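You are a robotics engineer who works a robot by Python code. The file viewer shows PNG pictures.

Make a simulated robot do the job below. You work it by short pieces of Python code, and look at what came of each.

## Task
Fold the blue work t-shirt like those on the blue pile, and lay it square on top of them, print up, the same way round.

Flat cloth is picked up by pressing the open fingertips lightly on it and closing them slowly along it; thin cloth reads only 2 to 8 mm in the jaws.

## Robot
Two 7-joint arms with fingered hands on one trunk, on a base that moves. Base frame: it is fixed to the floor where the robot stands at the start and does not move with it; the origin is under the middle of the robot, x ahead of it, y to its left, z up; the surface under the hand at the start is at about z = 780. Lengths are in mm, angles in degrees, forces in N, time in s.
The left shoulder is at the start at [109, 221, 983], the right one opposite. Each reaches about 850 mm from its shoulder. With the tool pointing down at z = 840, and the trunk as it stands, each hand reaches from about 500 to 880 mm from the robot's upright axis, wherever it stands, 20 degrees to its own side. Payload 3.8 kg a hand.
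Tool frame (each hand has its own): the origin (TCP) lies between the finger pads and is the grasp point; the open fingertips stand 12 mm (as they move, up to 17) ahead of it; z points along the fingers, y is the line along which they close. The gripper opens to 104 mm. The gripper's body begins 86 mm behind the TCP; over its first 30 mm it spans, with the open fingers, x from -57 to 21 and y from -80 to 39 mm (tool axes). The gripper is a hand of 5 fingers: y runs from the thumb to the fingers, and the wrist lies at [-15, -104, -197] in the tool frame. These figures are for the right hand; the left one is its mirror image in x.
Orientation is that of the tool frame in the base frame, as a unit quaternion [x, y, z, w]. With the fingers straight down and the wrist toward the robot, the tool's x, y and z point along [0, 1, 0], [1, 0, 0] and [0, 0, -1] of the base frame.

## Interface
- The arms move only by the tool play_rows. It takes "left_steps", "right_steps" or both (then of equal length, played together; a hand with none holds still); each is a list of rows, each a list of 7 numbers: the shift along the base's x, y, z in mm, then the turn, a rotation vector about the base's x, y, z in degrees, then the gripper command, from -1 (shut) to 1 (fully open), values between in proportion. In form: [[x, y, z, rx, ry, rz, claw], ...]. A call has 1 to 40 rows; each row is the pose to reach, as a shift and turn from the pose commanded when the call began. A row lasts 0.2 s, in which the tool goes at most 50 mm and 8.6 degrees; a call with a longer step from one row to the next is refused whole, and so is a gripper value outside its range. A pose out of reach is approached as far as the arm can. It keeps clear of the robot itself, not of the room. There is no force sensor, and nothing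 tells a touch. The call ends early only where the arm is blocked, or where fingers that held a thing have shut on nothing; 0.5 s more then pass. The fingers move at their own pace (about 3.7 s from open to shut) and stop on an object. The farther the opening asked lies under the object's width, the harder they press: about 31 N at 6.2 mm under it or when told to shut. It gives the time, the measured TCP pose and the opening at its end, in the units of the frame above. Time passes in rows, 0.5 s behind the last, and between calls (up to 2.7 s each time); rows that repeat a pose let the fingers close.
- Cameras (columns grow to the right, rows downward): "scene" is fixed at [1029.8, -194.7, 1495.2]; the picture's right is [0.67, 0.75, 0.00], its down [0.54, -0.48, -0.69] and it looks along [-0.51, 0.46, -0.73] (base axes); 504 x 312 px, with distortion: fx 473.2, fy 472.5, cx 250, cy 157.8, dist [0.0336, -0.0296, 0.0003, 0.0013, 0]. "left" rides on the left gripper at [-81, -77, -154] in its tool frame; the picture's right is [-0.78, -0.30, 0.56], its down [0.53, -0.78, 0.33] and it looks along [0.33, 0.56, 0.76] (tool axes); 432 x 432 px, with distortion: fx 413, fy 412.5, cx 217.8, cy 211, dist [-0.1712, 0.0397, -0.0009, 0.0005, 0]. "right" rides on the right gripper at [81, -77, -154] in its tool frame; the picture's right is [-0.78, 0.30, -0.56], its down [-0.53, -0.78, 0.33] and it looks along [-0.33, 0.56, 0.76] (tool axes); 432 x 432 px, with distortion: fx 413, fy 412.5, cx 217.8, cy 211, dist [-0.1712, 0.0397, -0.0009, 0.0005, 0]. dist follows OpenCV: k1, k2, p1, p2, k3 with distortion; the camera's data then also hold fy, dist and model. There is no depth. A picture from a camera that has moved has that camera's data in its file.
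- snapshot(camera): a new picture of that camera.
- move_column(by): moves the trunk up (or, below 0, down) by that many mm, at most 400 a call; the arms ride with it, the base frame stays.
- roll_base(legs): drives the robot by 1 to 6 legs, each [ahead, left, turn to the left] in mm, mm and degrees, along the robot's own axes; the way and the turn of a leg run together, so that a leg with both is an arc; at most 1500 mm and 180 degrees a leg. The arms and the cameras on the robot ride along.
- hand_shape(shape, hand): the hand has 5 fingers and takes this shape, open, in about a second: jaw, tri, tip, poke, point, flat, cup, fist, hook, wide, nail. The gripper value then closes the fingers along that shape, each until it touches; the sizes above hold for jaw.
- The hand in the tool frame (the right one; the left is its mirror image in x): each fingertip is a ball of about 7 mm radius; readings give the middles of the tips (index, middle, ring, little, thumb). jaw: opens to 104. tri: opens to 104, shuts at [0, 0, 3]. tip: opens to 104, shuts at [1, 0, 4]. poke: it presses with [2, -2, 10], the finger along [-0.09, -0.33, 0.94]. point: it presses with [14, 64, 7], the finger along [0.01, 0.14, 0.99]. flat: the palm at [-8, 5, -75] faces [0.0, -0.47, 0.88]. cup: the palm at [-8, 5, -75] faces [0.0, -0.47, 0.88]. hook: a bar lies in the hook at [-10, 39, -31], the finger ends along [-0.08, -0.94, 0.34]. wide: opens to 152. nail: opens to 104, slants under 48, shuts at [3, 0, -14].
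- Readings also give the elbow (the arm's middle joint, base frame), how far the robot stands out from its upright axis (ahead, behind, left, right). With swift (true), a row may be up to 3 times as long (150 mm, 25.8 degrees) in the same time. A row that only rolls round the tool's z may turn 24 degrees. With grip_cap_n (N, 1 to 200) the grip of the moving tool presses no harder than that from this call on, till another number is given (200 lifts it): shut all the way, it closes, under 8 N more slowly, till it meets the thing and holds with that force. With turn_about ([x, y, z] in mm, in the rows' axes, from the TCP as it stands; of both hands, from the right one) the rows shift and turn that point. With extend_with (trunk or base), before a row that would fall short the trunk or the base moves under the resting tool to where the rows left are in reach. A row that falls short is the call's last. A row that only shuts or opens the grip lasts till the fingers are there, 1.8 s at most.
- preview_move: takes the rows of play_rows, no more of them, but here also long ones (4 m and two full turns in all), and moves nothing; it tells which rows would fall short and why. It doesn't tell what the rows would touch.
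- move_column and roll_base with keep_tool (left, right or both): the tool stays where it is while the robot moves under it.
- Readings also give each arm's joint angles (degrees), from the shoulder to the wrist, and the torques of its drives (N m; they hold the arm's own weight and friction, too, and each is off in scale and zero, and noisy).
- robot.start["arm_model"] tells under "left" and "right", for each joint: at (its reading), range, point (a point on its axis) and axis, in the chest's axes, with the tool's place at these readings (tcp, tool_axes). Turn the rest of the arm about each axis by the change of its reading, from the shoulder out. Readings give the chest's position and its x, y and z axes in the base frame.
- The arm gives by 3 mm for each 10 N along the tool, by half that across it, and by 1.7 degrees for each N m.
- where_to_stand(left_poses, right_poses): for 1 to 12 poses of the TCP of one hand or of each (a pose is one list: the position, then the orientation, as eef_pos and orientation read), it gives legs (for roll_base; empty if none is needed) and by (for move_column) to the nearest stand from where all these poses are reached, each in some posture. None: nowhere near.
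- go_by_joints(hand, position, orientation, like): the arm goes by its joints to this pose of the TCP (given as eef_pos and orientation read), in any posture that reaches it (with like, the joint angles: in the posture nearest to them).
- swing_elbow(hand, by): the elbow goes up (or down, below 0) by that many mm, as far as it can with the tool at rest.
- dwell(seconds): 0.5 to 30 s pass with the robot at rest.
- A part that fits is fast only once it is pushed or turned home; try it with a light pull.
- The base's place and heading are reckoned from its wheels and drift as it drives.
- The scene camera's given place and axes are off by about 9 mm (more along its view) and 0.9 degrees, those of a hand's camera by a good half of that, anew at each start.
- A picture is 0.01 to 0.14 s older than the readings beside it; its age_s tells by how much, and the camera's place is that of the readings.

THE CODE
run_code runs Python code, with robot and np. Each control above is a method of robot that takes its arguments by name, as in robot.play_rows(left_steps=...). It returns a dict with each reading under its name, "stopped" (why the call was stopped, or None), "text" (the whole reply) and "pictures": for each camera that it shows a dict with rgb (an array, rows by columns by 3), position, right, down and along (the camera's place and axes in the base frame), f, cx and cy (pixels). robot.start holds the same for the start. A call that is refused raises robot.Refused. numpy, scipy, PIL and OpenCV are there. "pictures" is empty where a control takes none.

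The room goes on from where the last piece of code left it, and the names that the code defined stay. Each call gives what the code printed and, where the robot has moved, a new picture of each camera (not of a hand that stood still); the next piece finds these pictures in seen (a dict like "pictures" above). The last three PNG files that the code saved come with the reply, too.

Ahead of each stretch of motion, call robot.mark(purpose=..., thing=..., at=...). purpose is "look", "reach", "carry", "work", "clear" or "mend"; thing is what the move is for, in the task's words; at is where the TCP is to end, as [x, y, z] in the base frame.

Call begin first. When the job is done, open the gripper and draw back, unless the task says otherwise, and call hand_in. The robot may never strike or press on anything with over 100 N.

Request:
begin()

```text
The code runs in /workdir/runs/start0.
time: 0.0
left_eef_pos: [512.7, 277.2, 1037.1]
left_orientation: [0.709, 0.705, 0.001, -0.001]
left_width: 103.7
left_shape: jaw
left_fingertips: [[-5.9, 58.0, 3.0], [10.6, 59.0, 3.9], [28.2, 60.0, 0.1], [42.8, 56.6, -19.7], [0.3, -59.3, 1.7]]
left_joint angles: [134.6, 69.6, -71.9, 111.8, 88.2, -97.3, 41.0]
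left_joint torques: [10.1, -2.91, 5.69, -2.98, -0.61, 0.71, 0.21]
left_elbow: [222.2, 485.2, 1043.8]
right_eef_pos: [551.8, -150.8, 1102.3]
right_orientation: [0.705, 0.71, 0.001, 0.002]
right_width: 103.7
right_shape: jaw
right_fingertips: [[5.9, 58.1, 3.0], [-11.3, 59.0, 3.8], [-28.7, 58.8, 0.0], [-43.3, 56.8, -19.3], [-0.6, -59.1, 1.8]]
right_joint angles: [147.1, 43.2, -81.6, 94.2, -89.8, 97.9, -129.4]
right_joint torques: [12.41, -2.18, 6.63, -2.61, -0.62, -0.69, -0.01]
right_elbow: [293.0, -400.1, 1124.8]
trunk travel left (down, up): [-86.0, 371.0]
robot x, y, heading: [2.7, 0.4, -0.1]
stands out: [630.0, 320.0, 560.0, 470.0]
chest position: [71.8, 0.1, 996.6]
chest axes: [[0.9368, 0.0, -0.3499], [0.0, 1.0, 0.0], [0.3499, 0.0, 0.9368]]
at 0 s; pictures: scene, right, left
```

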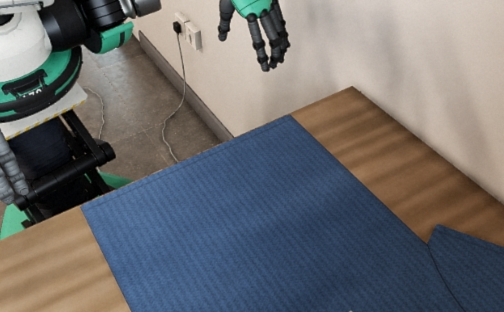

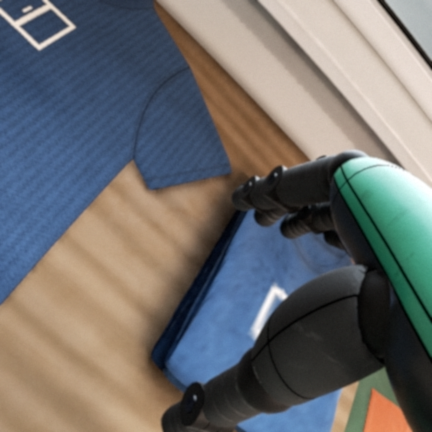

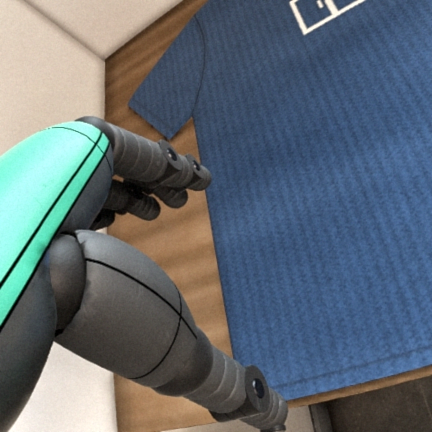

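```python
import cv2, numpy as np
from PIL import Image
print(robot.start.keys())
P=robot.start['pictures']
for k,v in P.items():
    print(k,{kk:(vv if kk!='rgb' else vv.shape) for kk,vv in v.items()})
print(robot.start['arm_model'])
```

```text
dict_keys(['stopped', 'text', 'time', 'left_eef_pos', 'left_orientation', 'left_width', 'left_shape', 'left_fingertips', 'left_joint angles', 'left_joint torques', 'left_elbow', 'right_eef_pos', 'right_orientation', 'right_width', 'right_shape', 'right_fingertips', 'right_joint angles', 'right_joint torques', 'right_elbow', 'trunk travel left (down, up)', 'robot x, y, heading', 'stands out', 'chest position', 'chest axes', 'pictures', 'arm_model'])
scene {'position': array([1029.8, -194.7, 1495.2]), 'right': array([0.667 , 0.7451, 0.    ]), 'down': array([ 0.5415, -0.4848, -0.6868]), 'along': array([-0.5117,  0.4581, -0.7268]), 'f': 473.2, 'cx': 250.0, 'cy': 157.8, 'fy': 472.5, 'dist': array([ 0.0336, -0.0296,  0.0003,  0.0013,  0.    ]), 'model': 'radial', 'age_s': 0.067, 'rgb': (312, 504, 3)}
right {'position': array([ 473.7,  -70.5, 1255.4]), 'right': array([ 0.2998, -0.7722,  0.56  ]), 'down': array([-0.7722, -0.5412, -0.3329]), 'along': array([ 0.5602, -0.3326, -0.7586]), 'f': 413.0, 'cx': 217.8, 'cy': 211.0, 'fy': 412.5, 'dist': array([-0.1712,  0.0397, -0.0009,  0.0005,  0.    ]), 'model': 'radial', 'age_s': 0.028, 'rgb': (432, 432, 3)}
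left {'position': array([ 435.3,  196.7, 1190.6]), 'right': array([-0.3012, -0.7733, -0.5579]), 'down': array([-0.7749,  0.5394, -0.3294]), 'along': array([ 0.5557,  0.3331, -0.7617]), 'f': 413.0, 'cx': 217.8, 'cy': 211.0, 'fy': 412.5, 'dist': array([-0.1712,  0.0397, -0.0009,  0.0005,  0.    ]), 'model': 'radial', 'age_s': 0.023, 'rgb': (432, 432, 3)}
{'left': {'at': [134.64, 69.61, -71.86, 111.8, 88.18, -97.28, 41.04], 'range': [[-66.0, 170.0], [-23.0, 147.0], [-147.0, 147.0], [2.0, 144.0], [-164.0, 164.0], [-115.0, 115.0], [-172.0, 172.0]], 'point': [[39.6, 152.0, 0.2], [39.6, 221.1, 0.2], [61.3, 303.2, 21.6], [124.2, 485.0, 96.8], [166.3, 438.3, 185.8], [231.7, 292.0, 341.1], [278.1, 292.0, 311.5]], 'axis': [[0.0, -1.0, 0.0], [-0.7029, 0.0, 0.7113], [-0.2479, -0.9373, -0.245], [0.8755, -0.1085, -0.4708], [-0.293, 0.6556, -0.6959], [-0.3561, -0.7503, -0.5569], [-0.843, 0.0008, 0.5379]], 'slides': [False, False, False, False, False, False, False], 'tcp': [398.4, 277.1, 192.7], 'tool_axes': [[0.0039, 1.0, 0.0046], [0.9369, -0.0053, 0.3495], [0.3495, 0.003, -0.9369]]}, 'right': {'at': [147.13, 43.23, -81.57, 94.24, -89.77, 97.94, -129.39], 'range': [[-66.0, 170.0], [-23.0, 147.0], [-147.0, 147.0], [2.0, 144.0], [-164.0, 164.0], [-115.0, 115.0], [-172.0, 172.0]], 'point': [[39.6, -152.1, 0.1], [39.6, -221.1, 0.1], [74.2, -281.2, 53.8], [162.2, -399.9, 198.1], [196.9, -337.8, 280.7], [244.8, -166.2, 414.9], [291.3, -166.1, 385.6]], 'axis': [[0.0, -1.0, 0.0], [0.8401, 0.0, -0.5424], [0.3952, -0.685, 0.612], [-0.8855, -0.1068, 0.4522], [0.2145, 0.7693, 0.6018], [-0.4157, 0.6295, -0.6565], [0.8457, 0.002, -0.5336]], 'slides': [False, False, False, False, False, False, False], 'tcp': [412.2, -151.0, 267.4], 'tool_axes': [[-0.0052, 1.0, -0.0046], [0.9351, 0.0065, 0.3543], [0.3543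, -0.0025, -0.9351]]}}
at 0 s; pictures: none, as the robot has not moved
```

```python
from scipy.spatial.transform import Rotation as Rot
def Kd(p):
    return np.array([[p['f'],0,p['cx']],[0,p.get('fy',p['f']),p['cy']],[0,0,1.]]),np.array(p['dist'],float)
def RM(p): return np.array([p['right'],p['down'],p['along']],float)
def proj(p,X):
    X=np.asarray(X,float).reshape(-1,3)
    c=(X-np.array(p['position']))@RM(p).T
    K,d=Kd(p)
    x=c[:,0]/c[:,2];y=c[:,1]/c[:,2];r2=x*x+y*y
    g=1+d[0]*r2+d[1]*r2*r2+d[4]*r2**3
    xd=x*g+2*d[2]*x*y+d[3]*(r2+2*x*x); yd=y*g+d[2]*(r2+2*y*y)+2*d[3]*x*y
    uv=np.stack([K[0,0]*xd+K[0,2],K[1,1]*yd+K[1,2]],1)
    uv[(c[:,2]<1)|(r2>1.3)]=-999
    return uv
def ray(p,uv):
    K,d=Kd(p)
    n=cv2.undistortPointsIter(np.array(uv,float).reshape(-1,1,2),K,d,None,None,(3,50,1e-9)).reshape(-1,2)
    r=np.c_[n,np.ones(len(n))]@RM(p)
    return r/np.linalg.norm(r,axis=1,keepdims=True)
def bp(p,uv,z=780):
    r=ray(p,uv);o=np.array(p['position'])
    return o+r*((z-o[2])/r[:,2])[:,None]
def ortho(p,xr=(300,1300),yr=(-800,700),z=780,s=1.5,grid=True):
    xs=np.arange(xr[1],xr[0],-s);ys=np.arange(yr[1],yr[0],-s)
    Y,X=np.meshgrid(ys,xs)
    uv=proj(p,np.stack([X,Y,np.full_like(X,z,dtype=float)],-1)).reshape(X.shape+(2,)).astype(np.float32)
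    im=cv2.remap(p['rgb'],uv[...,0],uv[...,1],cv2.INTER_CUBIC)
    if grid: im=drawgrid(im,xr,yr,s)
    return im
def drawgrid(im,xr,yr,s,step=100):
    im=im.copy();ov=im.copy()
    for x in range(int(np.ceil(xr[0]/step))*step,int(xr[1])+1,step):
        r=int(round((xr[1]-x)/s));cv2.line(ov,(0,r),(im.shape[1],r),(255,255,0),1);cv2.putText(im,str(x),(2,r-2),0,0.4,(255,255,0),1);cv2.putText(ov,str(x),(2,r-2),0,0.4,(255,255,0),1)
    for y in range(int(np.ceil(yr[0]/step))*step,int(yr[1])+1,step):
        c=int(round((yr[1]-y)/s));cv2.line(ov,(c,0),(c,im.shape[0]),(255,255,0),1);cv2.putText(im,str(y),(c+2,12),0,0.4,(255,255,0),1);cv2.putText(ov,str(y),(c+2,12),0,0.4,(255,255,0),1)
    return cv2.addWeighted(im,0.7,ov,0.3,0)
def save(im,n,k=1):
    if k!=1: im=cv2.resize(im,None,fx=k,fy=k,interpolation=cv2.INTER_CUBIC)
    Image.fromarray(im).save(n)
P0=P
o=[ortho(P[k],grid=False) for k in ('scene','left','right')]
for k,i in zip(('scene','left','right'),o): save(drawgrid(i,(300,1300),(-800,700),1.5),'o_'+k+'.png')
```

```text
at 0 s; pictures: o_scene.png, o_left.png, o_right.png
```

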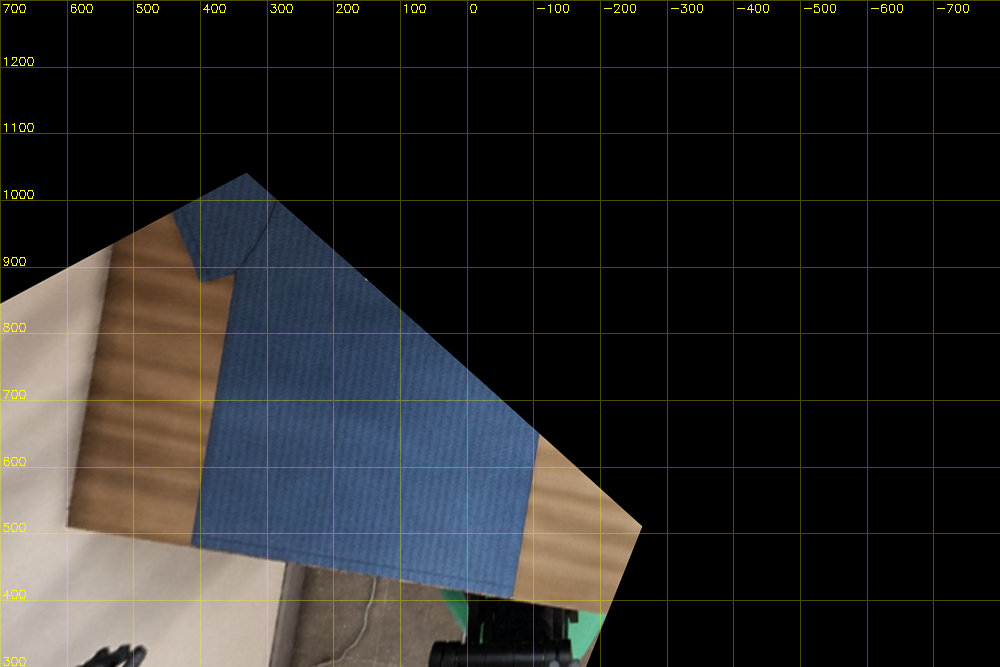

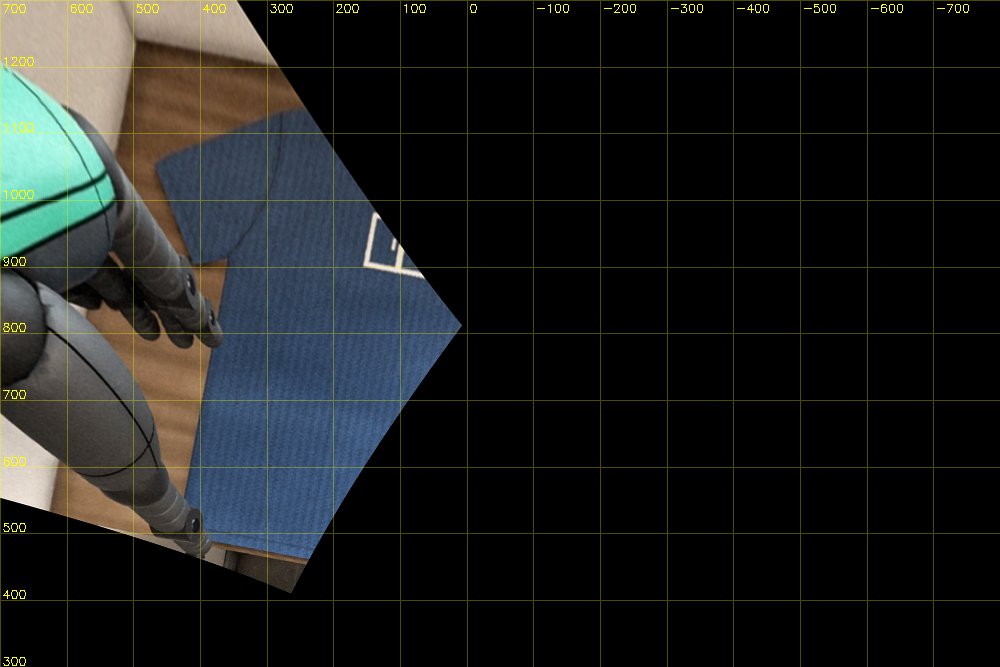

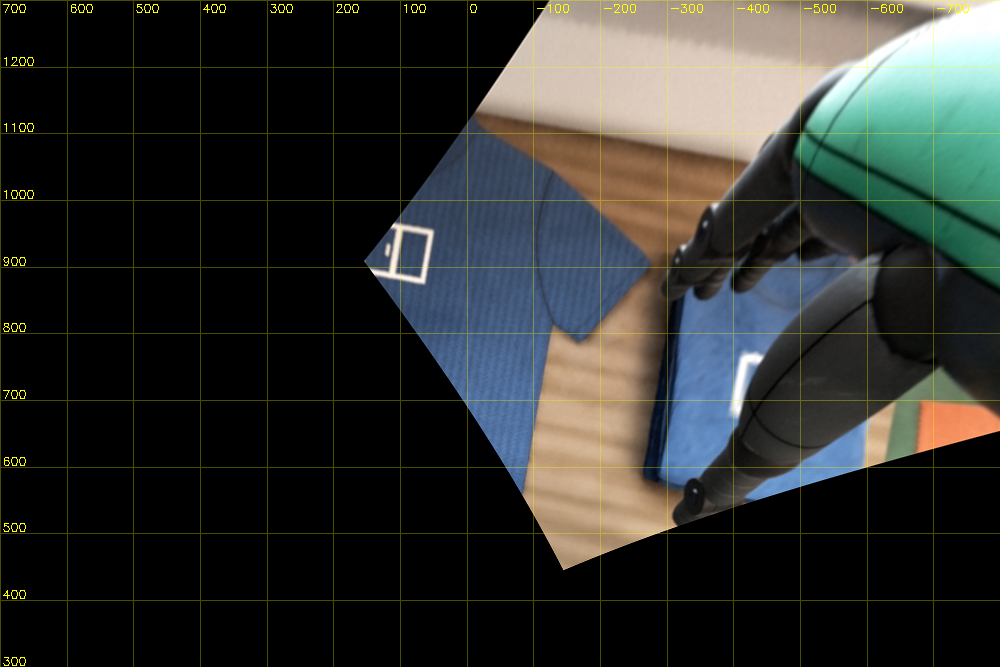

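```python
save(P['right']['rgb'],'r.png',2.5);save(P['left']['rgb'],'l.png',2.5);save(P['scene']['rgb'],'s.png',2.5)
```

```text
at 0 s; pictures: r.png, l.png, s.png
```

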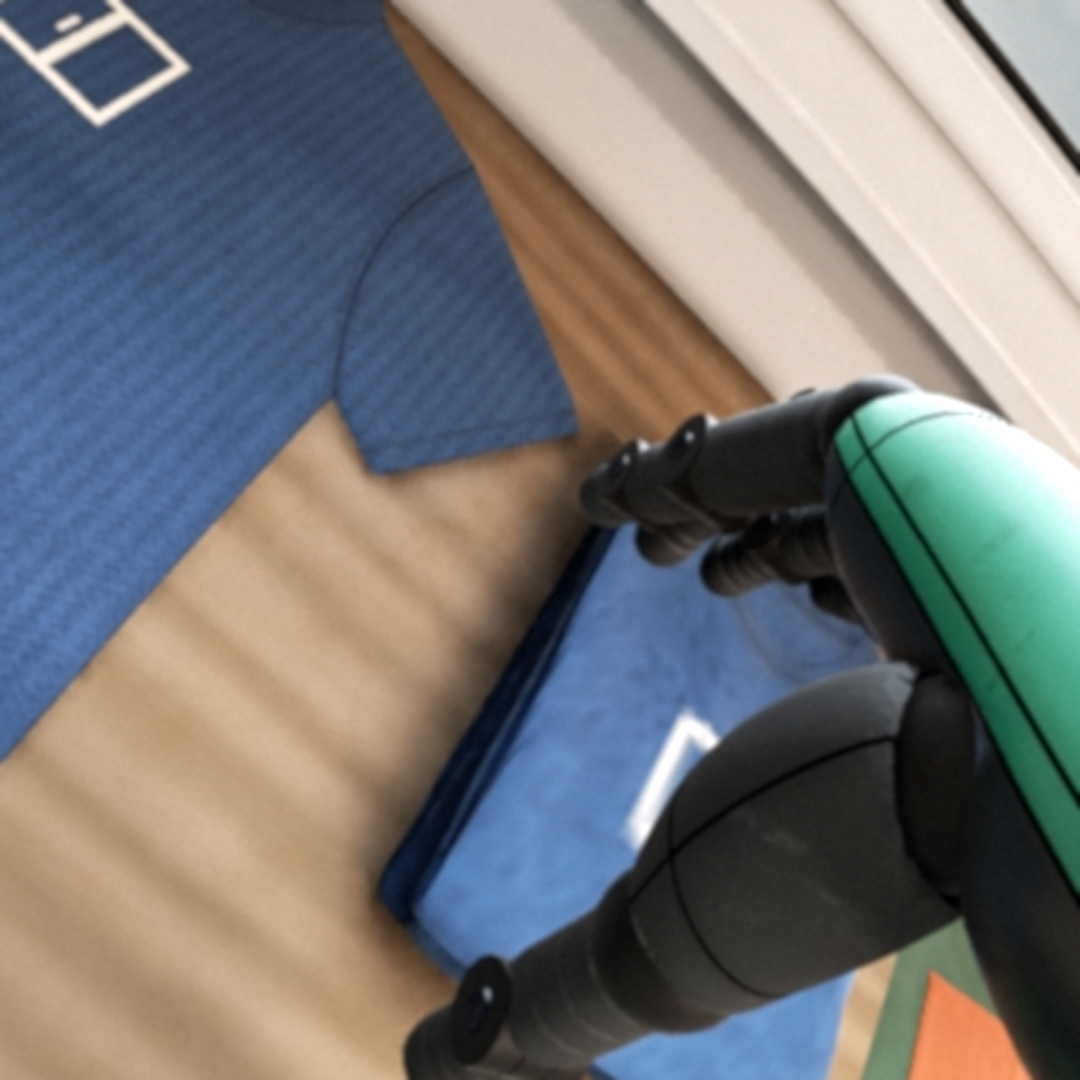

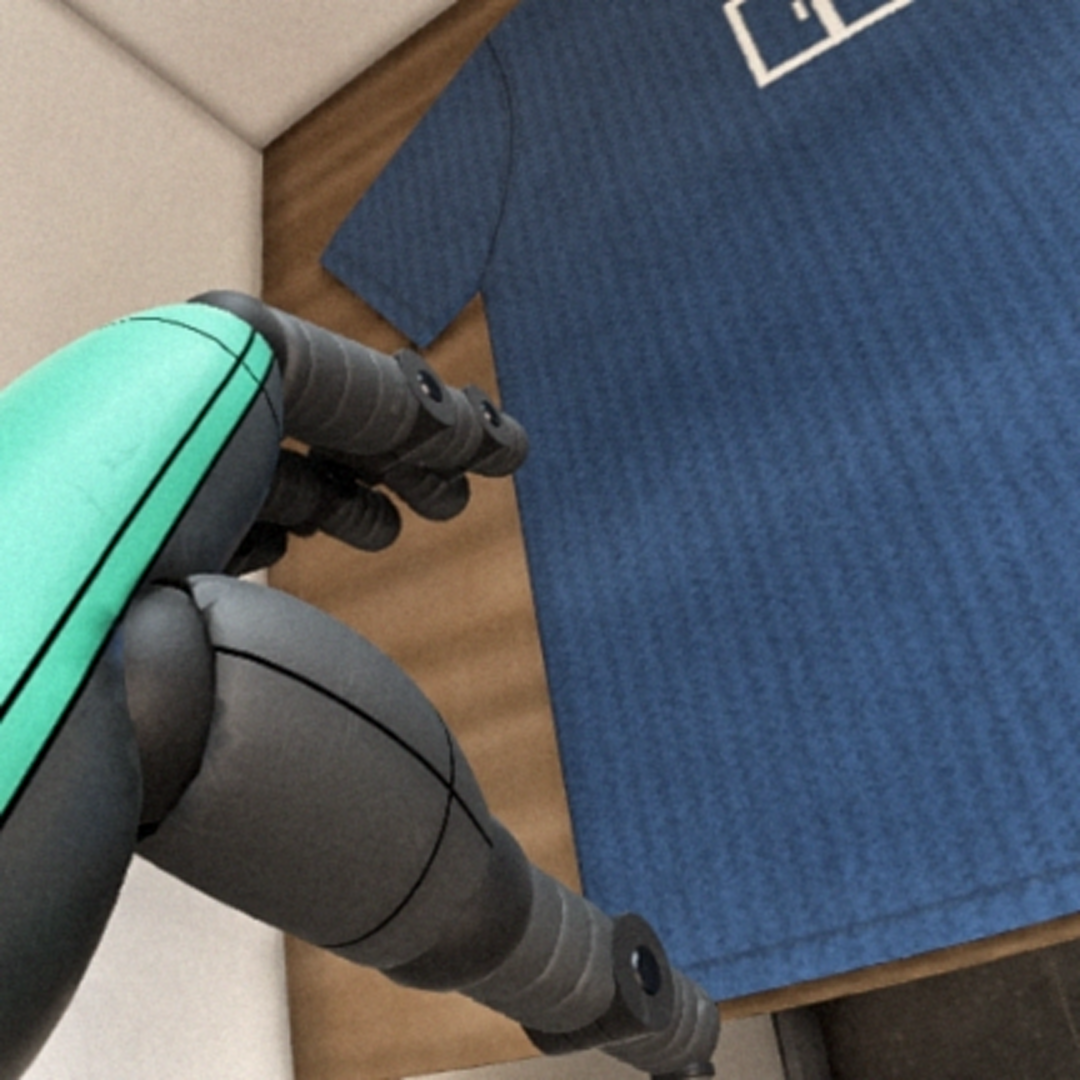

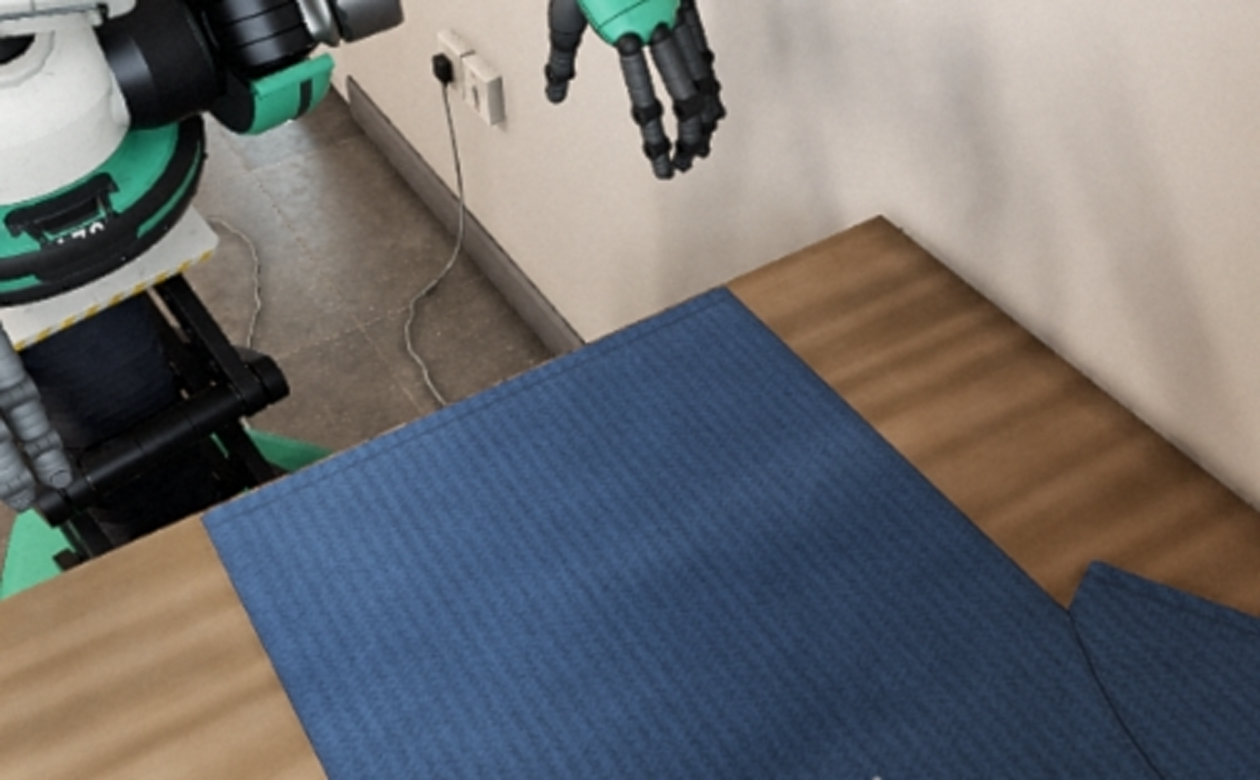

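```python
def px(p): return np.array(p)/2.5-0.3
S=P0['scene'];L=P0['left'];Rr=P0['right']
print('scene hem', bp(S,px([[202,517],[723,288],[1069,611],[1095,561],[882,215],[0,600],[327,778],[1258,512]])).round(0))
print('left', bp(L,px([[483,292],[425,347],[320,262],[490,33],[263,150],[455,0],[1078,908],[720,1003],[582,890],[762,87],[724,8],[292,1075]])).round(0))
print('right', bp(Rr,px([[333,399],[375,474],[579,431],[474,166],[387,15],[0,765],[99,127],[191,68],[385,0],[775,398],[378,888],[590,530]])).round(0))
TH=np.radians(-9.3)
U=np.array([np.cos(TH),np.sin(TH),0]);V=np.array([-np.sin(TH),np.cos(TH),0]);Z=np.array([0,0,1.])
TM=np.array([U,V,Z])
def W(u,v,z): return u*U+v*V+z*Z
def T(X): return np.asarray(X)@TM.T
def ori(yaw=0,pitch=0,roll=0):
    # yaw: tool y direction relative to table u ; pitch: about tool y ; roll about tool x
    R0=Rot.from_matrix(np.array([[0,1,0],[1,0,0],[0,0,-1.]]).T)
    return Rot.from_euler('z',np.degrees(TH)+yaw,degrees=True)*R0*Rot.from_euler('y',pitch,degrees=True)*Rot.from_euler('x',roll,degrees=True)
def pose(u,v,z,R): return list(map(float,W(u,v,z)))+list(map(float,R.as_quat()))
for name,kw in dict(
  Lfar=dict(left_poses=[pose(1060,113,790,ori()),pose(1060,373,790,ori()),pose(1060,373,1040,ori())]),
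  Rfar=dict(right_poses=[pose(1060,113,790,ori()),pose(1060,373,790,ori()),pose(1060,373,1040,ori())]),
  LfarRnear=dict(left_poses=[pose(1060,113,790,ori()),pose(1060,373,790,ori()),pose(1060,373,1040,ori())],right_poses=[pose(440,113,790,ori(90)),pose(440,373,790,ori(90)),pose(440,373,1040,ori(90))]),
  RfarLnear=dict(right_poses=[pose(1060,113,790,ori()),pose(1060,373,790,ori()),pose(1060,373,1040,ori())],left_poses=[pose(440,113,790,ori(-90)),pose(440,373,790,ori(-90)),pose(440,373,1040,ori(-90))]),
  ).items():
    try:
        r=robot.where_to_stand(**kw);print(name,r['text'])
    except Exception as e: print(name,e)
```

```text
scene hem [[ 407.  -67.  780.]
 [ 485.  412.  780.]
 [ 891.  349.  780.]
 [ 879.  400.  780.]
 [ 512.  602.  780.]
 [ 379. -209.  780.]
 [ 649. -109.  780.]
 [ 935.  531.  780.]]
left [[ 910.  358.  780.]
 [ 904.  408.  780.]
 [1052.  467.  780.]
 [1132.  274.  780.]
 [1239.  495.  780.]
 [1204.  285.  780.]
 [ 463.  237.  780.]
 [ 488.  380.  780.]
 [ 557.  424.  780.]
 [ 900.  155.  780.]
 [ 979.  141.  780.]
 [ 536.  627.  780.]]
right [[ 814. -130.  780.]
 [ 788. -171.  780.]
 [ 905. -276.  780.]
 [1045. -129.  780.]
 [1118.  -18.  780.]
 [ 557.  -83.  780.]
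 [ 875.   63.  780.]
 [ 956.   50.  780.]
 [1131.  -10.  780.]
 [1059. -423.  780.]
 [ 588. -265.  780.]
 [ 844. -308.  780.]]
Lfar legs: [[300.0, 150.0, 0.0], [0.0, 0.0, -60.0]]
by: 0.0
Rfar legs: [[300.0, 225.0, 0.0], [0.0, 0.0, 60.0]]
by: 0.0
LfarRnear legs: None
by: None
RfarLnear legs: None
by: None
at 0 s; pictures: scene
```

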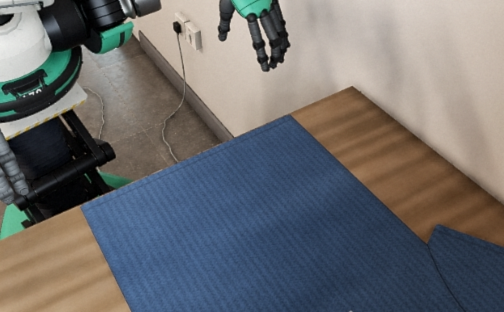

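```python
from scipy.optimize import least_squares
AM=robot.start['arm_model']
def rod(a,t):
    K=np.array([[0,-a[2],a[1]],[a[2],0,-a[0]],[-a[1],a[0],0]]);return np.eye(3)+np.sin(t)*K+(1-np.cos(t))*K@K
MD={}
for h in AM:
    m=AM[h];ax=np.array(m['axis']);ax/=np.linalg.norm(ax,axis=1,keepdims=True)
    MD[h]=dict(at=np.array(m['at']),rng=np.array(m['range']),pt=np.array(m['point']),ax=ax,tcp=np.array(m['tcp']),R=Rot.from_matrix(np.array(m['tool_axes']).T).as_matrix())
def fk(h,q):
    m=MD[h];R=np.eye(3);t=np.zeros(3);pts=[]
    for i in range(7):
        pts.append(R@m['pt'][i]+t)
        Ri=rod(m['ax'][i],np.radians(q[i]-m['at'][i]));ti=m['pt'][i]-Ri@m['pt'][i]
        t=R@ti+t;R=R@Ri
    return R@m['tcp']+t,R@m['R'],np.array(pts)
CH0=np.array(robot.start['chest position']);CA0=np.array(robot.start['chest axes']).T
def chest(u,v,hd,dz=0):
    Rz=Rot.from_euler('z',np.degrees(TH)+hd,degrees=True).as_matrix()
    return W(u,v,0)+Rz@(CH0-[2.7,0.4,0])+[0,0,dz],Rz@CA0
def ik(h,p,R,ch,q0=None,w=0.02):
    c,A=ch;m=MD[h];pl=A.T@(np.array(p)-c);Rl=A.T@R.as_matrix()
    if q0 is None:q0=m['at']
    lo=m['rng'][:,0]+3;hi=m['rng'][:,1]-3
    q0=np.clip(q0,lo+.01,hi-.01)
    def f(q):
        t,Rq,_=fk(h,q)
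        return np.r_[t-pl,300*Rot.from_matrix(Rq@Rl.T).as_rotvec(),w*(q-q0)]
    s=least_squares(f,q0,bounds=(lo,hi),max_nfev=60)
    t,Rq,pts=fk(h,s.x)
    return s.x,np.linalg.norm(s.fun[:6]),pts@A.T+c
for h in MD:
    t,Rq,pts=fk(h,MD[h]['at']);print(h,(pts@CA0.T+CH0).round(0).tolist(),(CA0@t+CH0).round(0))
    best=0
    for q4 in range(2,60,4):
        q=MD[h]['at'].copy();q[3]=q4;_,_,pts=fk(h,q);print(q4,np.linalg.norm(pts[5]-pts[1]).round(0),end='; ')
    print()
    t,Rq,pts=fk(h,MD[h]['at']);print('wrist in tool',((pts[5:]-t)@Rq).round(0), (MD[h]['ax'][6]@Rq).round(2))
```

```text
left [[109.0, 152.0, 983.0], [109.0, 221.0, 983.0], [137.0, 303.0, 995.0], [222.0, 485.0, 1044.0], [293.0, 438.0, 1112.0], [408.0, 292.0, 1235.0], [441.0, 292.0, 1191.0]] [ 512.  277. 1038.]
2 621.0; 6 622.0; 10 623.0; 14 623.0; 18 622.0; 22 620.0; 26 617.0; 30 614.0; 34 610.0; 38 606.0; 42 600.0; 46 594.0; 50 587.0; 54 580.0; 58 571.0; 
wrist in tool [[  15. -104. -197.]
 [  15.  -71. -153.]] [-0.  -0.6 -0.8]
right [[109.0, -152.0, 983.0], [109.0, -221.0, 983.0], [160.0, -281.0, 1021.0], [293.0, -400.0, 1125.0], [354.0, -338.0, 1191.0], [446.0, -166.0, 1300.0], [480.0, -166.0, 1256.0]] [ 552. -151. 1103.]
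2 621.0; 6 622.0; 10 623.0; 14 623.0; 18 622.0; 22 620.0; 26 618.0; 30 614.0; 34 610.0; 38 606.0; 42 600.0; 46 594.0; 50 587.0; 54 580.0; 58 571.0; 
wrist in tool [[ -15. -104. -197.]
 [ -15.  -71. -153.]] [0.  0.6 0.8]
at 0 s; pictures: none, as the robot has not moved
```

```python
def sym(a,b):
    f=lambda x:(proj(S,[[x[0],-x[1],x[2]],[x[0],x[1],x[2]]])-px([a,b])).ravel()
    s=least_squares(f,[200,100,600]);return s.x.round(0),s.fun.round(1)
print('bar',sym([45,508],[278,378]))
print('plate',sym([17,348],[213,255]))
for z in (100,200,300,400): print(z,bp(S,px([[330,455],[250,430],[0,590],[30,510]]),z).round(0).tolist())
print('socket',[T(bp(S,px([[490,120],[443,70]]),z)).round(0).tolist() for z in (300,400,500)])
print('skirt',[T(bp(S,px([[555,355],[352,105]]),0)).round(0).tolist()])
save(S['rgb'][0:260,0:200],'s.png',5)
```

```text
bar (array([ 71., 136., 532.]), array([-0.3, -0.6,  0.3,  0.6]))
plate (array([117.,  95., 766.]), array([-0. , -0.1,  0. ,  0.1]))
100 [[-163.0, 259.0, 100.0], [-291.0, 193.0, 100.0], [-257.0, -217.0, 100.0], [-366.0, -128.0, 100.0]]
200 [[-77.0, 226.0, 200.0], [-197.0, 165.0, 200.0], [-165.0, -215.0, 200.0], [-266.0, -133.0, 200.0]]
300 [[8.0, 194.0, 300.0], [-102.0, 138.0, 300.0], [-72.0, -214.0, 300.0], [-166.0, -138.0, 300.0]]
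400 [[94.0, 161.0, 400.0], [-7.0, 110.0, 400.0], [20.0, -212.0, 400.0], [-66.0, -142.0, 400.0]]
socket [[[-603.0, 741.0, 300.0], [-796.0, 744.0, 300.0]], [[-465.0, 677.0, 400.0], [-642.0, 680.0, 400.0]], [[-327.0, 613.0, 500.0], [-488.0, 616.0, 500.0]]]
skirt [[[-296.0, 681.0, -0.0], [-1237.0, 698.0, 0.0]]]
at 0 s; pictures: s.png
```

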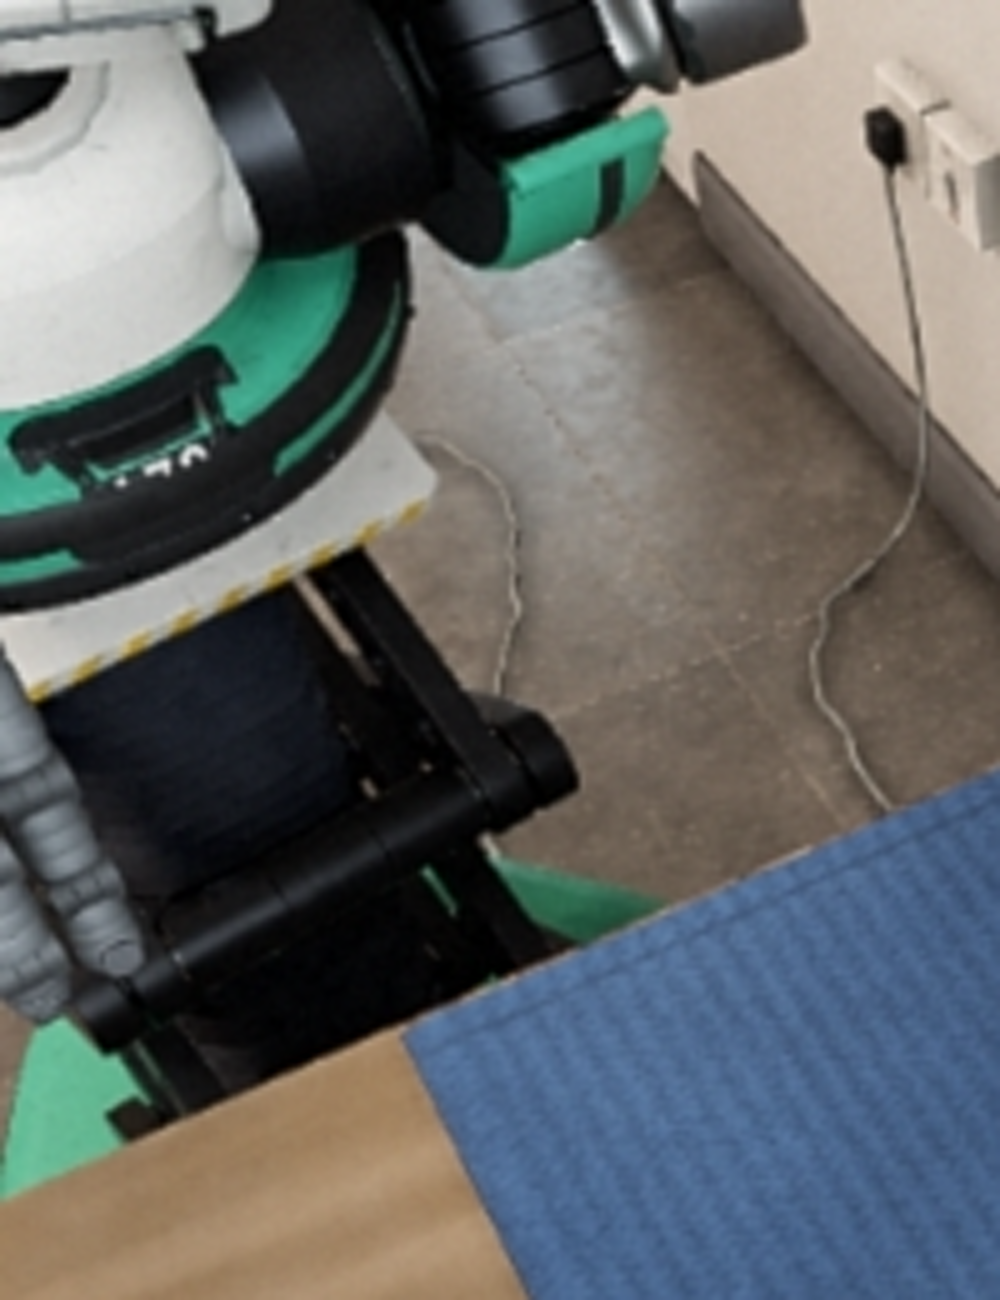

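```python
import time,os,shutil; print(os.cpu_count(), shutil.which('gcc'))
r=ray(S,[[26,112],[30,122]]);o=np.array(S['position']);print('ring front',[(o+q*(-o[1]/q[1])).round(0) for q in r])
mask=np.zeros((432,432),np.uint8)
cv2.fillPoly(mask,[(np.array([[575,490],[630,440],[880,370],[1080,440],[1080,1080],[1030,1080],[960,920],[720,1030],[560,1080],[400,1080],[410,1020],[480,950],[620,880],[720,730],[880,660],[720,600],[640,560]])/2.5).astype(np.int32)],255)
dm=cv2.distanceTransform(255-mask,cv2.DIST_L2,3)
st=robot.start
Rt=Rot.from_quat(st['right_orientation']);pt=np.array(st['right_eef_pos'])
def camat(hand,p,R):
    c=P0[hand];R0=Rot.from_quat(robot.start[hand+'_orientation']);p0=np.array(robot.start[hand+'_eef_pos'])
    D=R*R0.inv();d=dict(c)
    d['position']=p+D.apply(np.array(c['position'])-p0)
    for k in('right','down','along'):d[k]=D.apply(np.array(c[k]))
    return d
box=np.array([W(u,v,835) for u in(605,800,990) for v in(-155,-300,-460)])
res=[]
for dx in(-100,-50,0,50,100):
 for dy in(0,-50,-100,-150,-200,-250):
  for dz in(0,50,100,150):
   for yaw in(0,-10,-20,-30,-40):
    for ry in(0,10,20):
     R=Rot.from_euler('z',yaw,degrees=True)*Rot.from_euler('y',ry,degrees=True)*Rt
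     uv=proj(camat('right',pt+[dx,dy,dz],R),box)
     if uv.min()<4 or uv.max()>427: continue
     m=dm[uv[:,1].astype(int),uv[:,0].astype(int)].min()
     if m>3: res.append((np.linalg.norm([dx,dy,dz])+4*np.hypot(yaw,ry),dx,dy,dz,yaw,ry,m))
res.sort();print(np.array(res[:15]).round(0))
```

```text
2 None
ring front [array([-83.,   0., 658.]), array([-91.,   0., 617.])]
[[ 230.  -50. -100.  100.  -20.    0.    4.]
 [ 231.  -50.    0.   50.  -40.    0.   12.]
 [ 246. -100. -150.  100.  -10.    0.    9.]
 [ 247.  -50.  -50.   50.  -40.    0.   17.]
 [ 261.    0. -100.  100.  -30.    0.    5.]
 [ 265.    0.    0.  100.  -40.   10.    8.]
 [ 267.  -50. -150.  100.  -20.    0.   17.]
 [ 267.  -50. -100.  150.  -20.    0.   12.]
 [ 270. -100. -100.   50.  -30.    0.   12.]
 [ 272.  -50.    0.  100.  -40.    0.    6.]
 [ 275. -100. -150.  150.  -10.    0.    4.]
 [ 277.    0.  -50.  100.  -40.   10.   12.]
 [ 278.    0. -150.   50.  -30.    0.    8.]
 [ 282.  -50. -100.   50.  -40.    0.   26.]
 [ 282.  -50.  -50.  100.  -40.    0.   15.]]
at 0 s; pictures: none, as the robot has not moved
```

```python
cur=dict(robot.start)
def ease(n):
    t=np.arange(1,n+1)/n;return 0.5*t+0.5*(3*t*t-2*t**3)
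d=np.array([-50,-100,90.]);rv=np.array([0,0,-32.])
rows=[list(map(float,np.r_[d*s,rv*s,1])) for s in ease(6)]
print(robot.preview_move(right_steps=rows)['text'])
robot.mark(purpose='look',thing='blue pile',at=list(map(float,pt+d)))
cur=robot.play_rows(right_steps=rows);print(cur['text'])
P1=cur['pictures']
save(P1['right']['rgb'],'r.png',2.5)
save(ortho(P1['right'],(400,1200),(-900,100),z=830,s=1),'o.png')
```

```text
every row is in reach
right fingertips at the last pose, as now bent (base frame): [[554.0, -276.0, 1190.0], [546.0, -291.0, 1189.0], [537.0, -306.0, 1193.0], [527.0, -317.0, 1212.0], [451.0, -220.0, 1191.0]]
time: 1.7
left_eef_pos: [512.2, 277.1, 1037.1]
left_orientation: [0.709, 0.705, 0.001, -0.002]
left_width: 103.7
left_shape: jaw
left_fingertips: [[-5.9, 58.0, 3.0], [10.6, 59.0, 3.9], [28.2, 60.0, 0.1], [42.8, 56.6, -19.7], [0.3, -59.3, 1.7]]
left_joint angles: [134.6, 69.7, -71.9, 111.9, 88.2, -97.2, 41.1]
left_joint torques: [9.72, -2.48, 5.54, -2.87, -0.64, 0.7, 0.2]
left_elbow: [222.2, 485.2, 1043.8]
right_eef_pos: [501.7, -250.9, 1192.6]
right_orientation: [0.873, 0.487, 0.002, -0.001]
right_width: 103.7
right_shape: jaw
right_fingertips: [[5.9, 58.1, 3.0], [-11.3, 59.0, 3.8], [-28.7, 58.8, 0.0], [-43.3, 56.8, -19.3], [-0.6, -59.1, 1.8]]
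right_joint angles: [168.4, 42.9, -95.7, 83.4, -87.9, 115.1, -117.1]
right_joint torques: [8.99, -4.82, 4.92, -3.12, -0.7, -0.59, 0.0]
right_elbow: [234.8, -397.9, 1179.8]
right joints allow a turn about the tool's z of: [0.0, -60.0]
trunk travel left (down, up): [-86.0, 371.0]
robot x, y, heading: [2.7, 0.4, -0.1]
stands out: [590.0, 320.0, 560.0, 470.0]
chest position: [71.4, 0.1, 997.0]
chest axes: [[0.937, 0.0, -0.3492], [0.0, 1.0, 0.0], [0.3492, 0.0, 0.937]]
Traceback (most recent call last):
  File "code8", line 11, in <module>
    save(P1['right']['rgb'],'r.png',2.5)
         ~~^^^^^^^^^
KeyError: 'right'
at 2 s; pictures: scene, right
```

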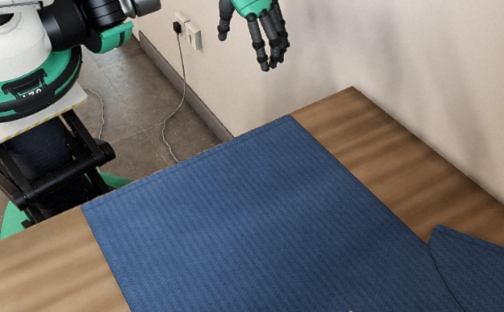

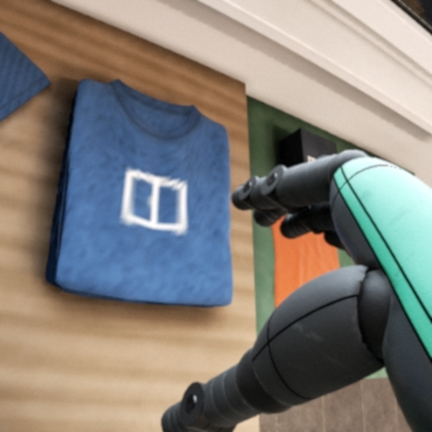

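```python
P1=dict(seen)
save(P1['right']['rgb'][40:340,10:290],'r.png',4)
def orthoT(p,ur=(300,1200),vr=(-600,750),z=780,s=1.25,grid=True,step=100):
    us=np.arange(ur[1],ur[0],-s);vs=np.arange(vr[1],vr[0],-s)
    Vv,Uu=np.meshgrid(vs,us)
    X=np.stack([Uu,Vv,np.full_like(Uu,z,dtype=float)],-1)@TM
    uv=proj(p,X).reshape(Uu.shape+(2,)).astype(np.float32)
    im=cv2.remap(p['rgb'],uv[...,0],uv[...,1],cv2.INTER_CUBIC)
    return drawgrid(im,ur,vr,s,step) if grid else im
save(orthoT(P1['right'],(520,1050),(-560,-60),z=815,s=0.5,step=50),'o.png')
save(orthoT(P0['right'],(520,1050),(-560,-60),z=815,s=0.5,step=50),'o2.png')
```

```text
at 2 s; pictures: r.png, o.png, o2.png
```

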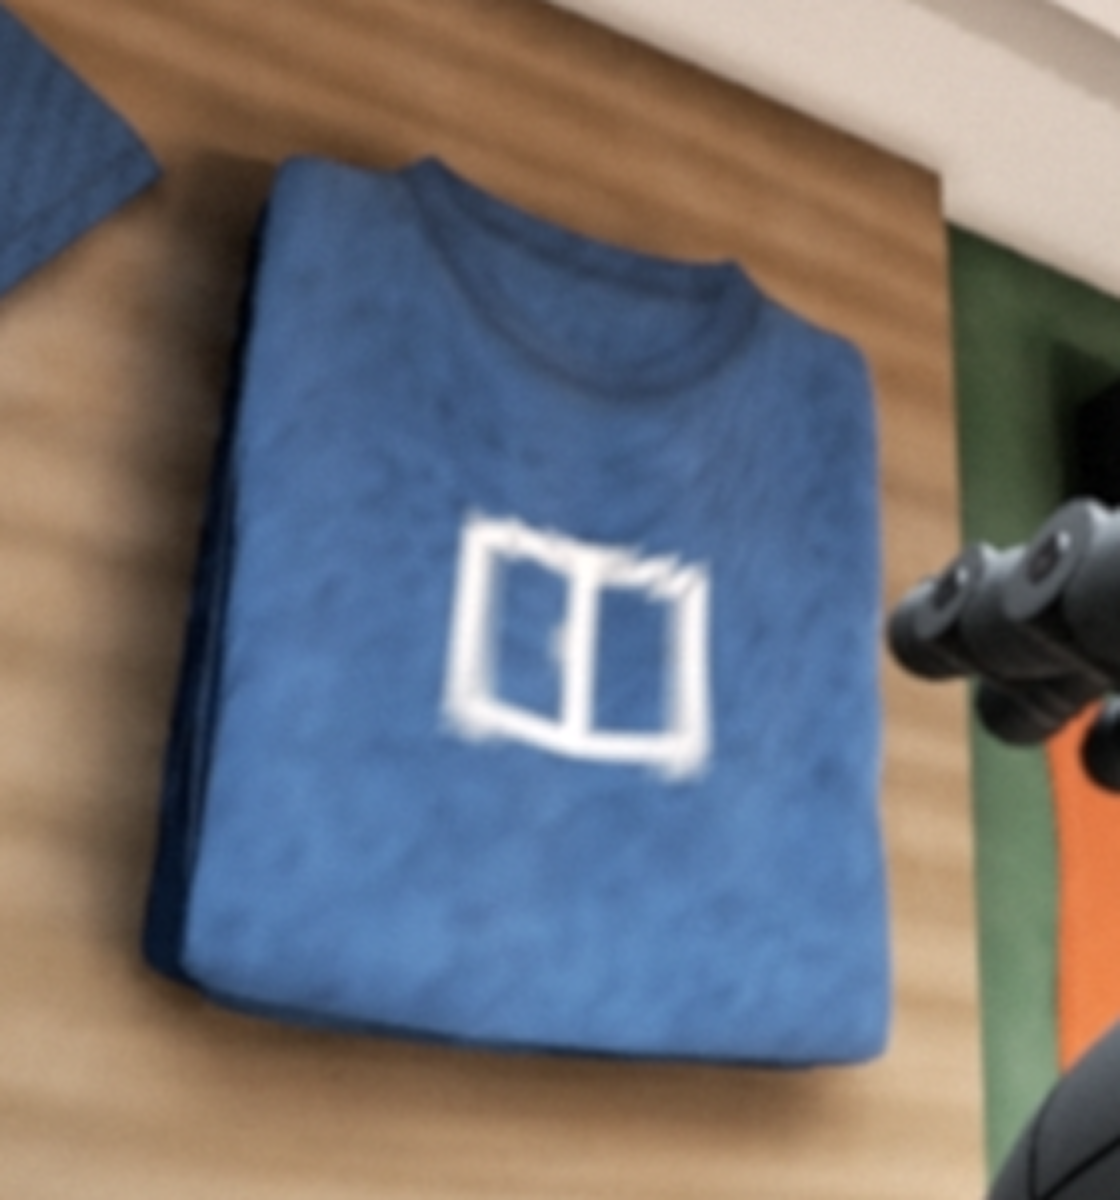

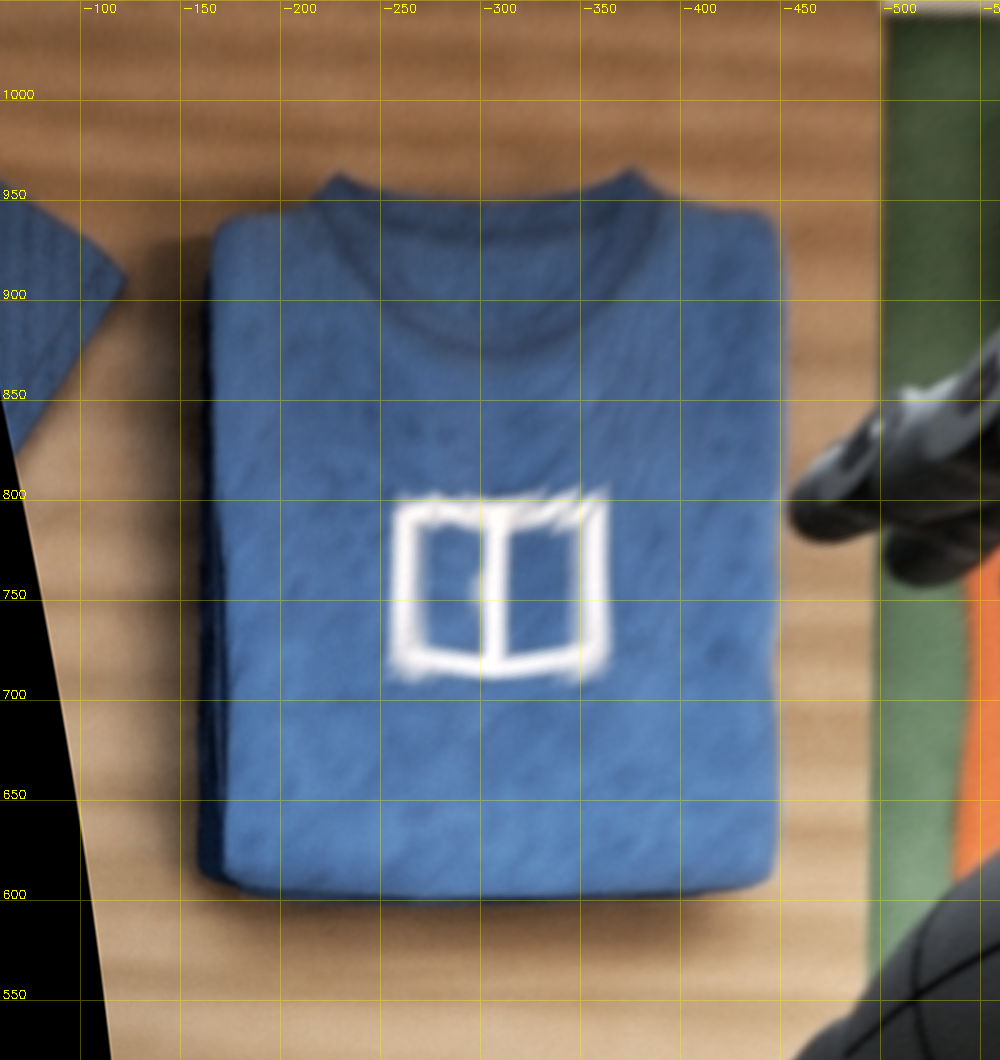

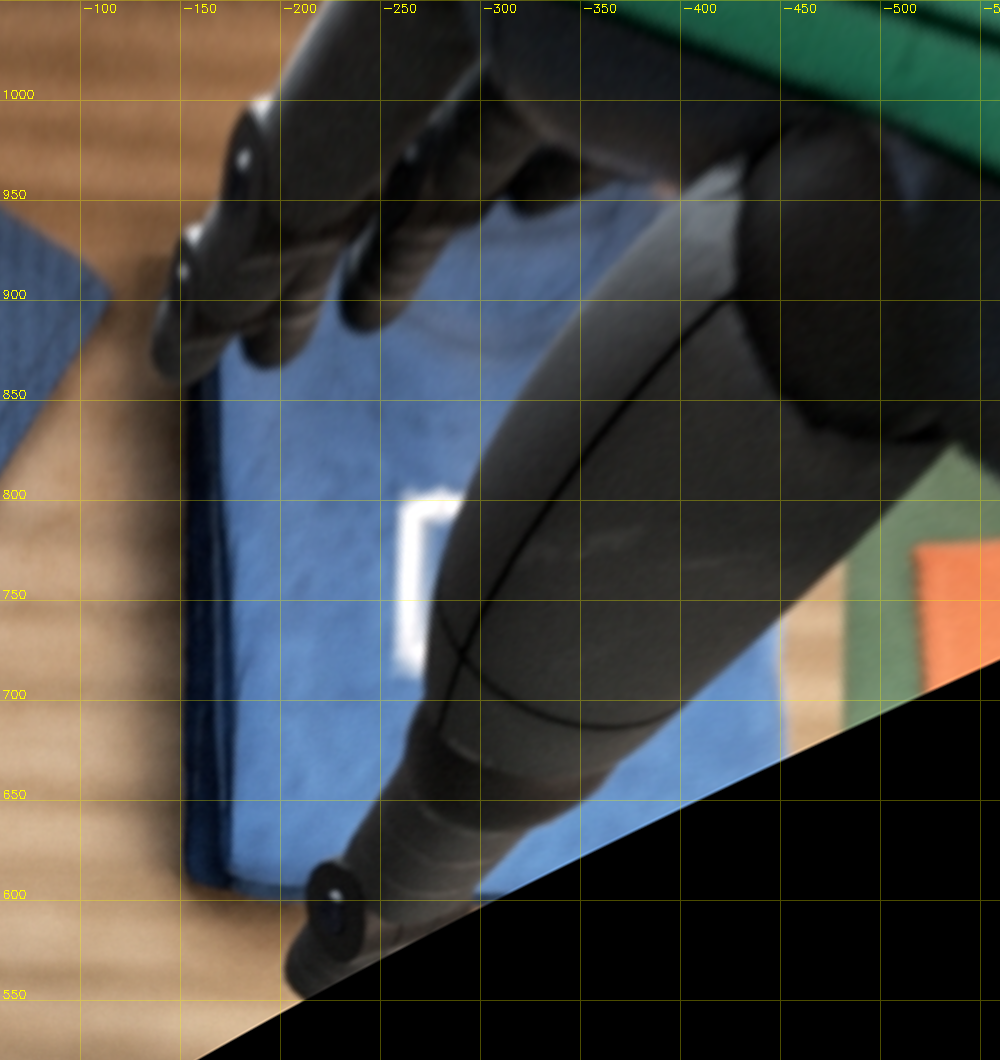

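```python
def rowto(hand,p,R,g=1,st=None):
    st=st or cur
    p0=np.array(st[hand+'_eef_pos']);R0=Rot.from_quat(st[hand+'_orientation'])
    return list(map(float,np.r_[np.array(p)-p0,np.degrees((R*R0.inv()).as_rotvec()),g]))
Rd=Rot.from_quat([0.7071,0.7071,0,0])
for z in (700,790,1000,1200):
  for x in (780,820,860,900):
    t=robot.preview_move(left_steps=[rowto('left',[x,236,z],Rd)])['text']
    print(z,x,t.split('left fingertips')[0][:420].replace('\n',' | '))
```

```text
700 780 every row is in reach | 
700 820 every row is in reach | 
700 860 left hand would fall short: row 1 (row 1: the arm is stretched; short by 37.0 mm and 0.0 degrees; the last pose is in reach with the trunk moved by -50.0 mm; with extend_with the robot looks for a place from which the rows are in reach) | 
700 900 left hand would fall short: row 1 (row 1: the arm is stretched; short by 87.0 mm and 0.0 degrees; no clear posture reaches the last pose from here; it does with the base 200.0 mm ahead and 0.0 to the left; with extend_with the robot looks for a place from which the rows are in reach) | 
790 780 every row is in reach | 
790 820 every row is in reach | 
790 860 left hand would fall short: row 1 (row 1: the arm is stretched; short by 30.0 mm and 0.0 degrees; no clear posture reaches the last pose from here; it does with the base 100.0 mm ahead and 0.0 to the left; it does with the tool turned by [0.0, -30.0, 0.0] degrees about the base axes; with extend_with the robot looks for a place from which the rows are in reach) | 
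790 900 left hand would fall short: row 1 (row 1: the arm is stretched; short by 79.0 mm and 0.0 degrees; no clear posture reaches the last pose from here; it does with the base 200.0 mm ahead and 0.0 to the left; with extend_with the robot looks for a place from which the rows are in reach) | 
1000 780 every row is in reach | 
1000 820 left hand would fall short: row 1 (row 1: the arm is stretched; short by 24.0 mm and 0.0 degrees; no clear posture reaches the last pose from here; it does with the base 100.0 mm ahead and 0.0 to the left; it does with the tool turned by [21.0, -21.0, 0.0] degrees about the base axes; with extend_with the robot looks for a place from which the rows are in reach) | 
1000 860 left hand would fall short: row 1 (row 1: the arm is stretched; short by 67.0 mm and 0.0 degrees; no clear posture reaches the last pose from here; it does with the base 200.0 mm ahead and 0.0 to the left; with extend_with the robot looks for a place from which the rows are in reach) | 
1000 900 left hand would fall short: row 1 (row 1: the arm is stretched; short by 108.0 mm and 0.0 degrees; no clear posture reaches the last pose from here; it does with the base 200.0 mm ahead and 0.0 to the left; with extend_with the robot looks for a place from which the rows are in reach) | 
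1200 780 left hand would fall short: row 1 (row 1: the arm is stretched; short by 82.0 mm and 0.0 degrees; no clear posture reaches the last pose from here; it does with the base 100.0 mm ahead and 0.0 to the left and the trunk moved by 300.0; with extend_with the robot looks for a place from which the rows are in reach) | 
1200 820 left hand would fall short: row 1 (row 1: the arm is stretched; short by 115.0 mm and 0.0 degrees; no clear posture reaches the last pose from here; it does with the base 200.0 mm ahead and 0.0 to the left and the trunk moved by 150.0; with extend_with the robot looks for a place from which the rows are in reach) | 
1200 860 left hand would fall short: row 1 (row 1: the arm is stretched; short by 151.0 mm and 0.0 degrees; no clear posture reaches the last pose from here; it does with the base 200.0 mm ahead and 0.0 to the left and the trunk moved by 150.0; with extend_with the robot looks for a place from which the rows are in reach) | 
1200 900 left hand would fall short: row 1 (row 1: the arm is stretched; short by 185.0 mm and 0.0 degrees; no clear posture reaches the last pose from here; it does with the base 300.0 mm ahead and 0.0 to the left; with extend_with the robot looks for a place from which the rows are in reach) |
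at 2 s; pictures: scene
```

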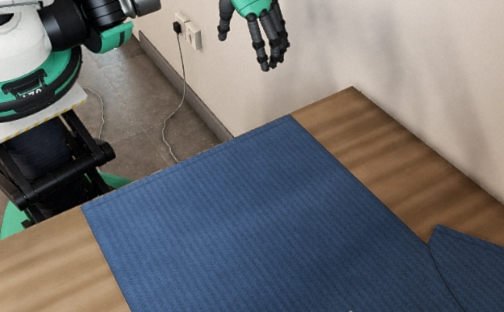

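```python
S1=P1['scene']
im=cv2.resize(S1['rgb'][0:260,0:220],None,fx=4,fy=4,interpolation=cv2.INTER_CUBIC)
def dot(X,c,t=''):
    uv=(proj(S1,X)[0]+.5)*4;cv2.circle(im,(int(uv[0]),int(uv[1])),3,c,-1)
    if t:cv2.putText(im,t,(int(uv[0])+4,int(uv[1])),0,0.4,c,1)
def circ(c,A,r,col):
    a=np.linspace(0,2*np.pi,60);X=c+r*np.cos(a)[:,None]*A[:,0]+r*np.sin(a)[:,None]*A[:,1]
    cv2.polylines(im,[((proj(S1,X)+.5)*4).astype(np.int32)],False,col,1)
for z in range(200,1000,100):dot([0,0,z],(255,0,0),str(z))
dot([109,221,983],(255,255,0),'sh');dot([109,152,983],(255,255,0),'s0');dot(CH0,(255,255,0),'ch')
for d,col in((100,(255,0,255)),(150,(0,255,255)),(200,(255,128,0))):circ(CH0-d*CA0[:,2],CA0,150,col)
circ(np.array([0,0,250.]),np.eye(3),250,(255,255,255))
save(im,'s.png')
```

```text
at 2 s; pictures: s.png
```

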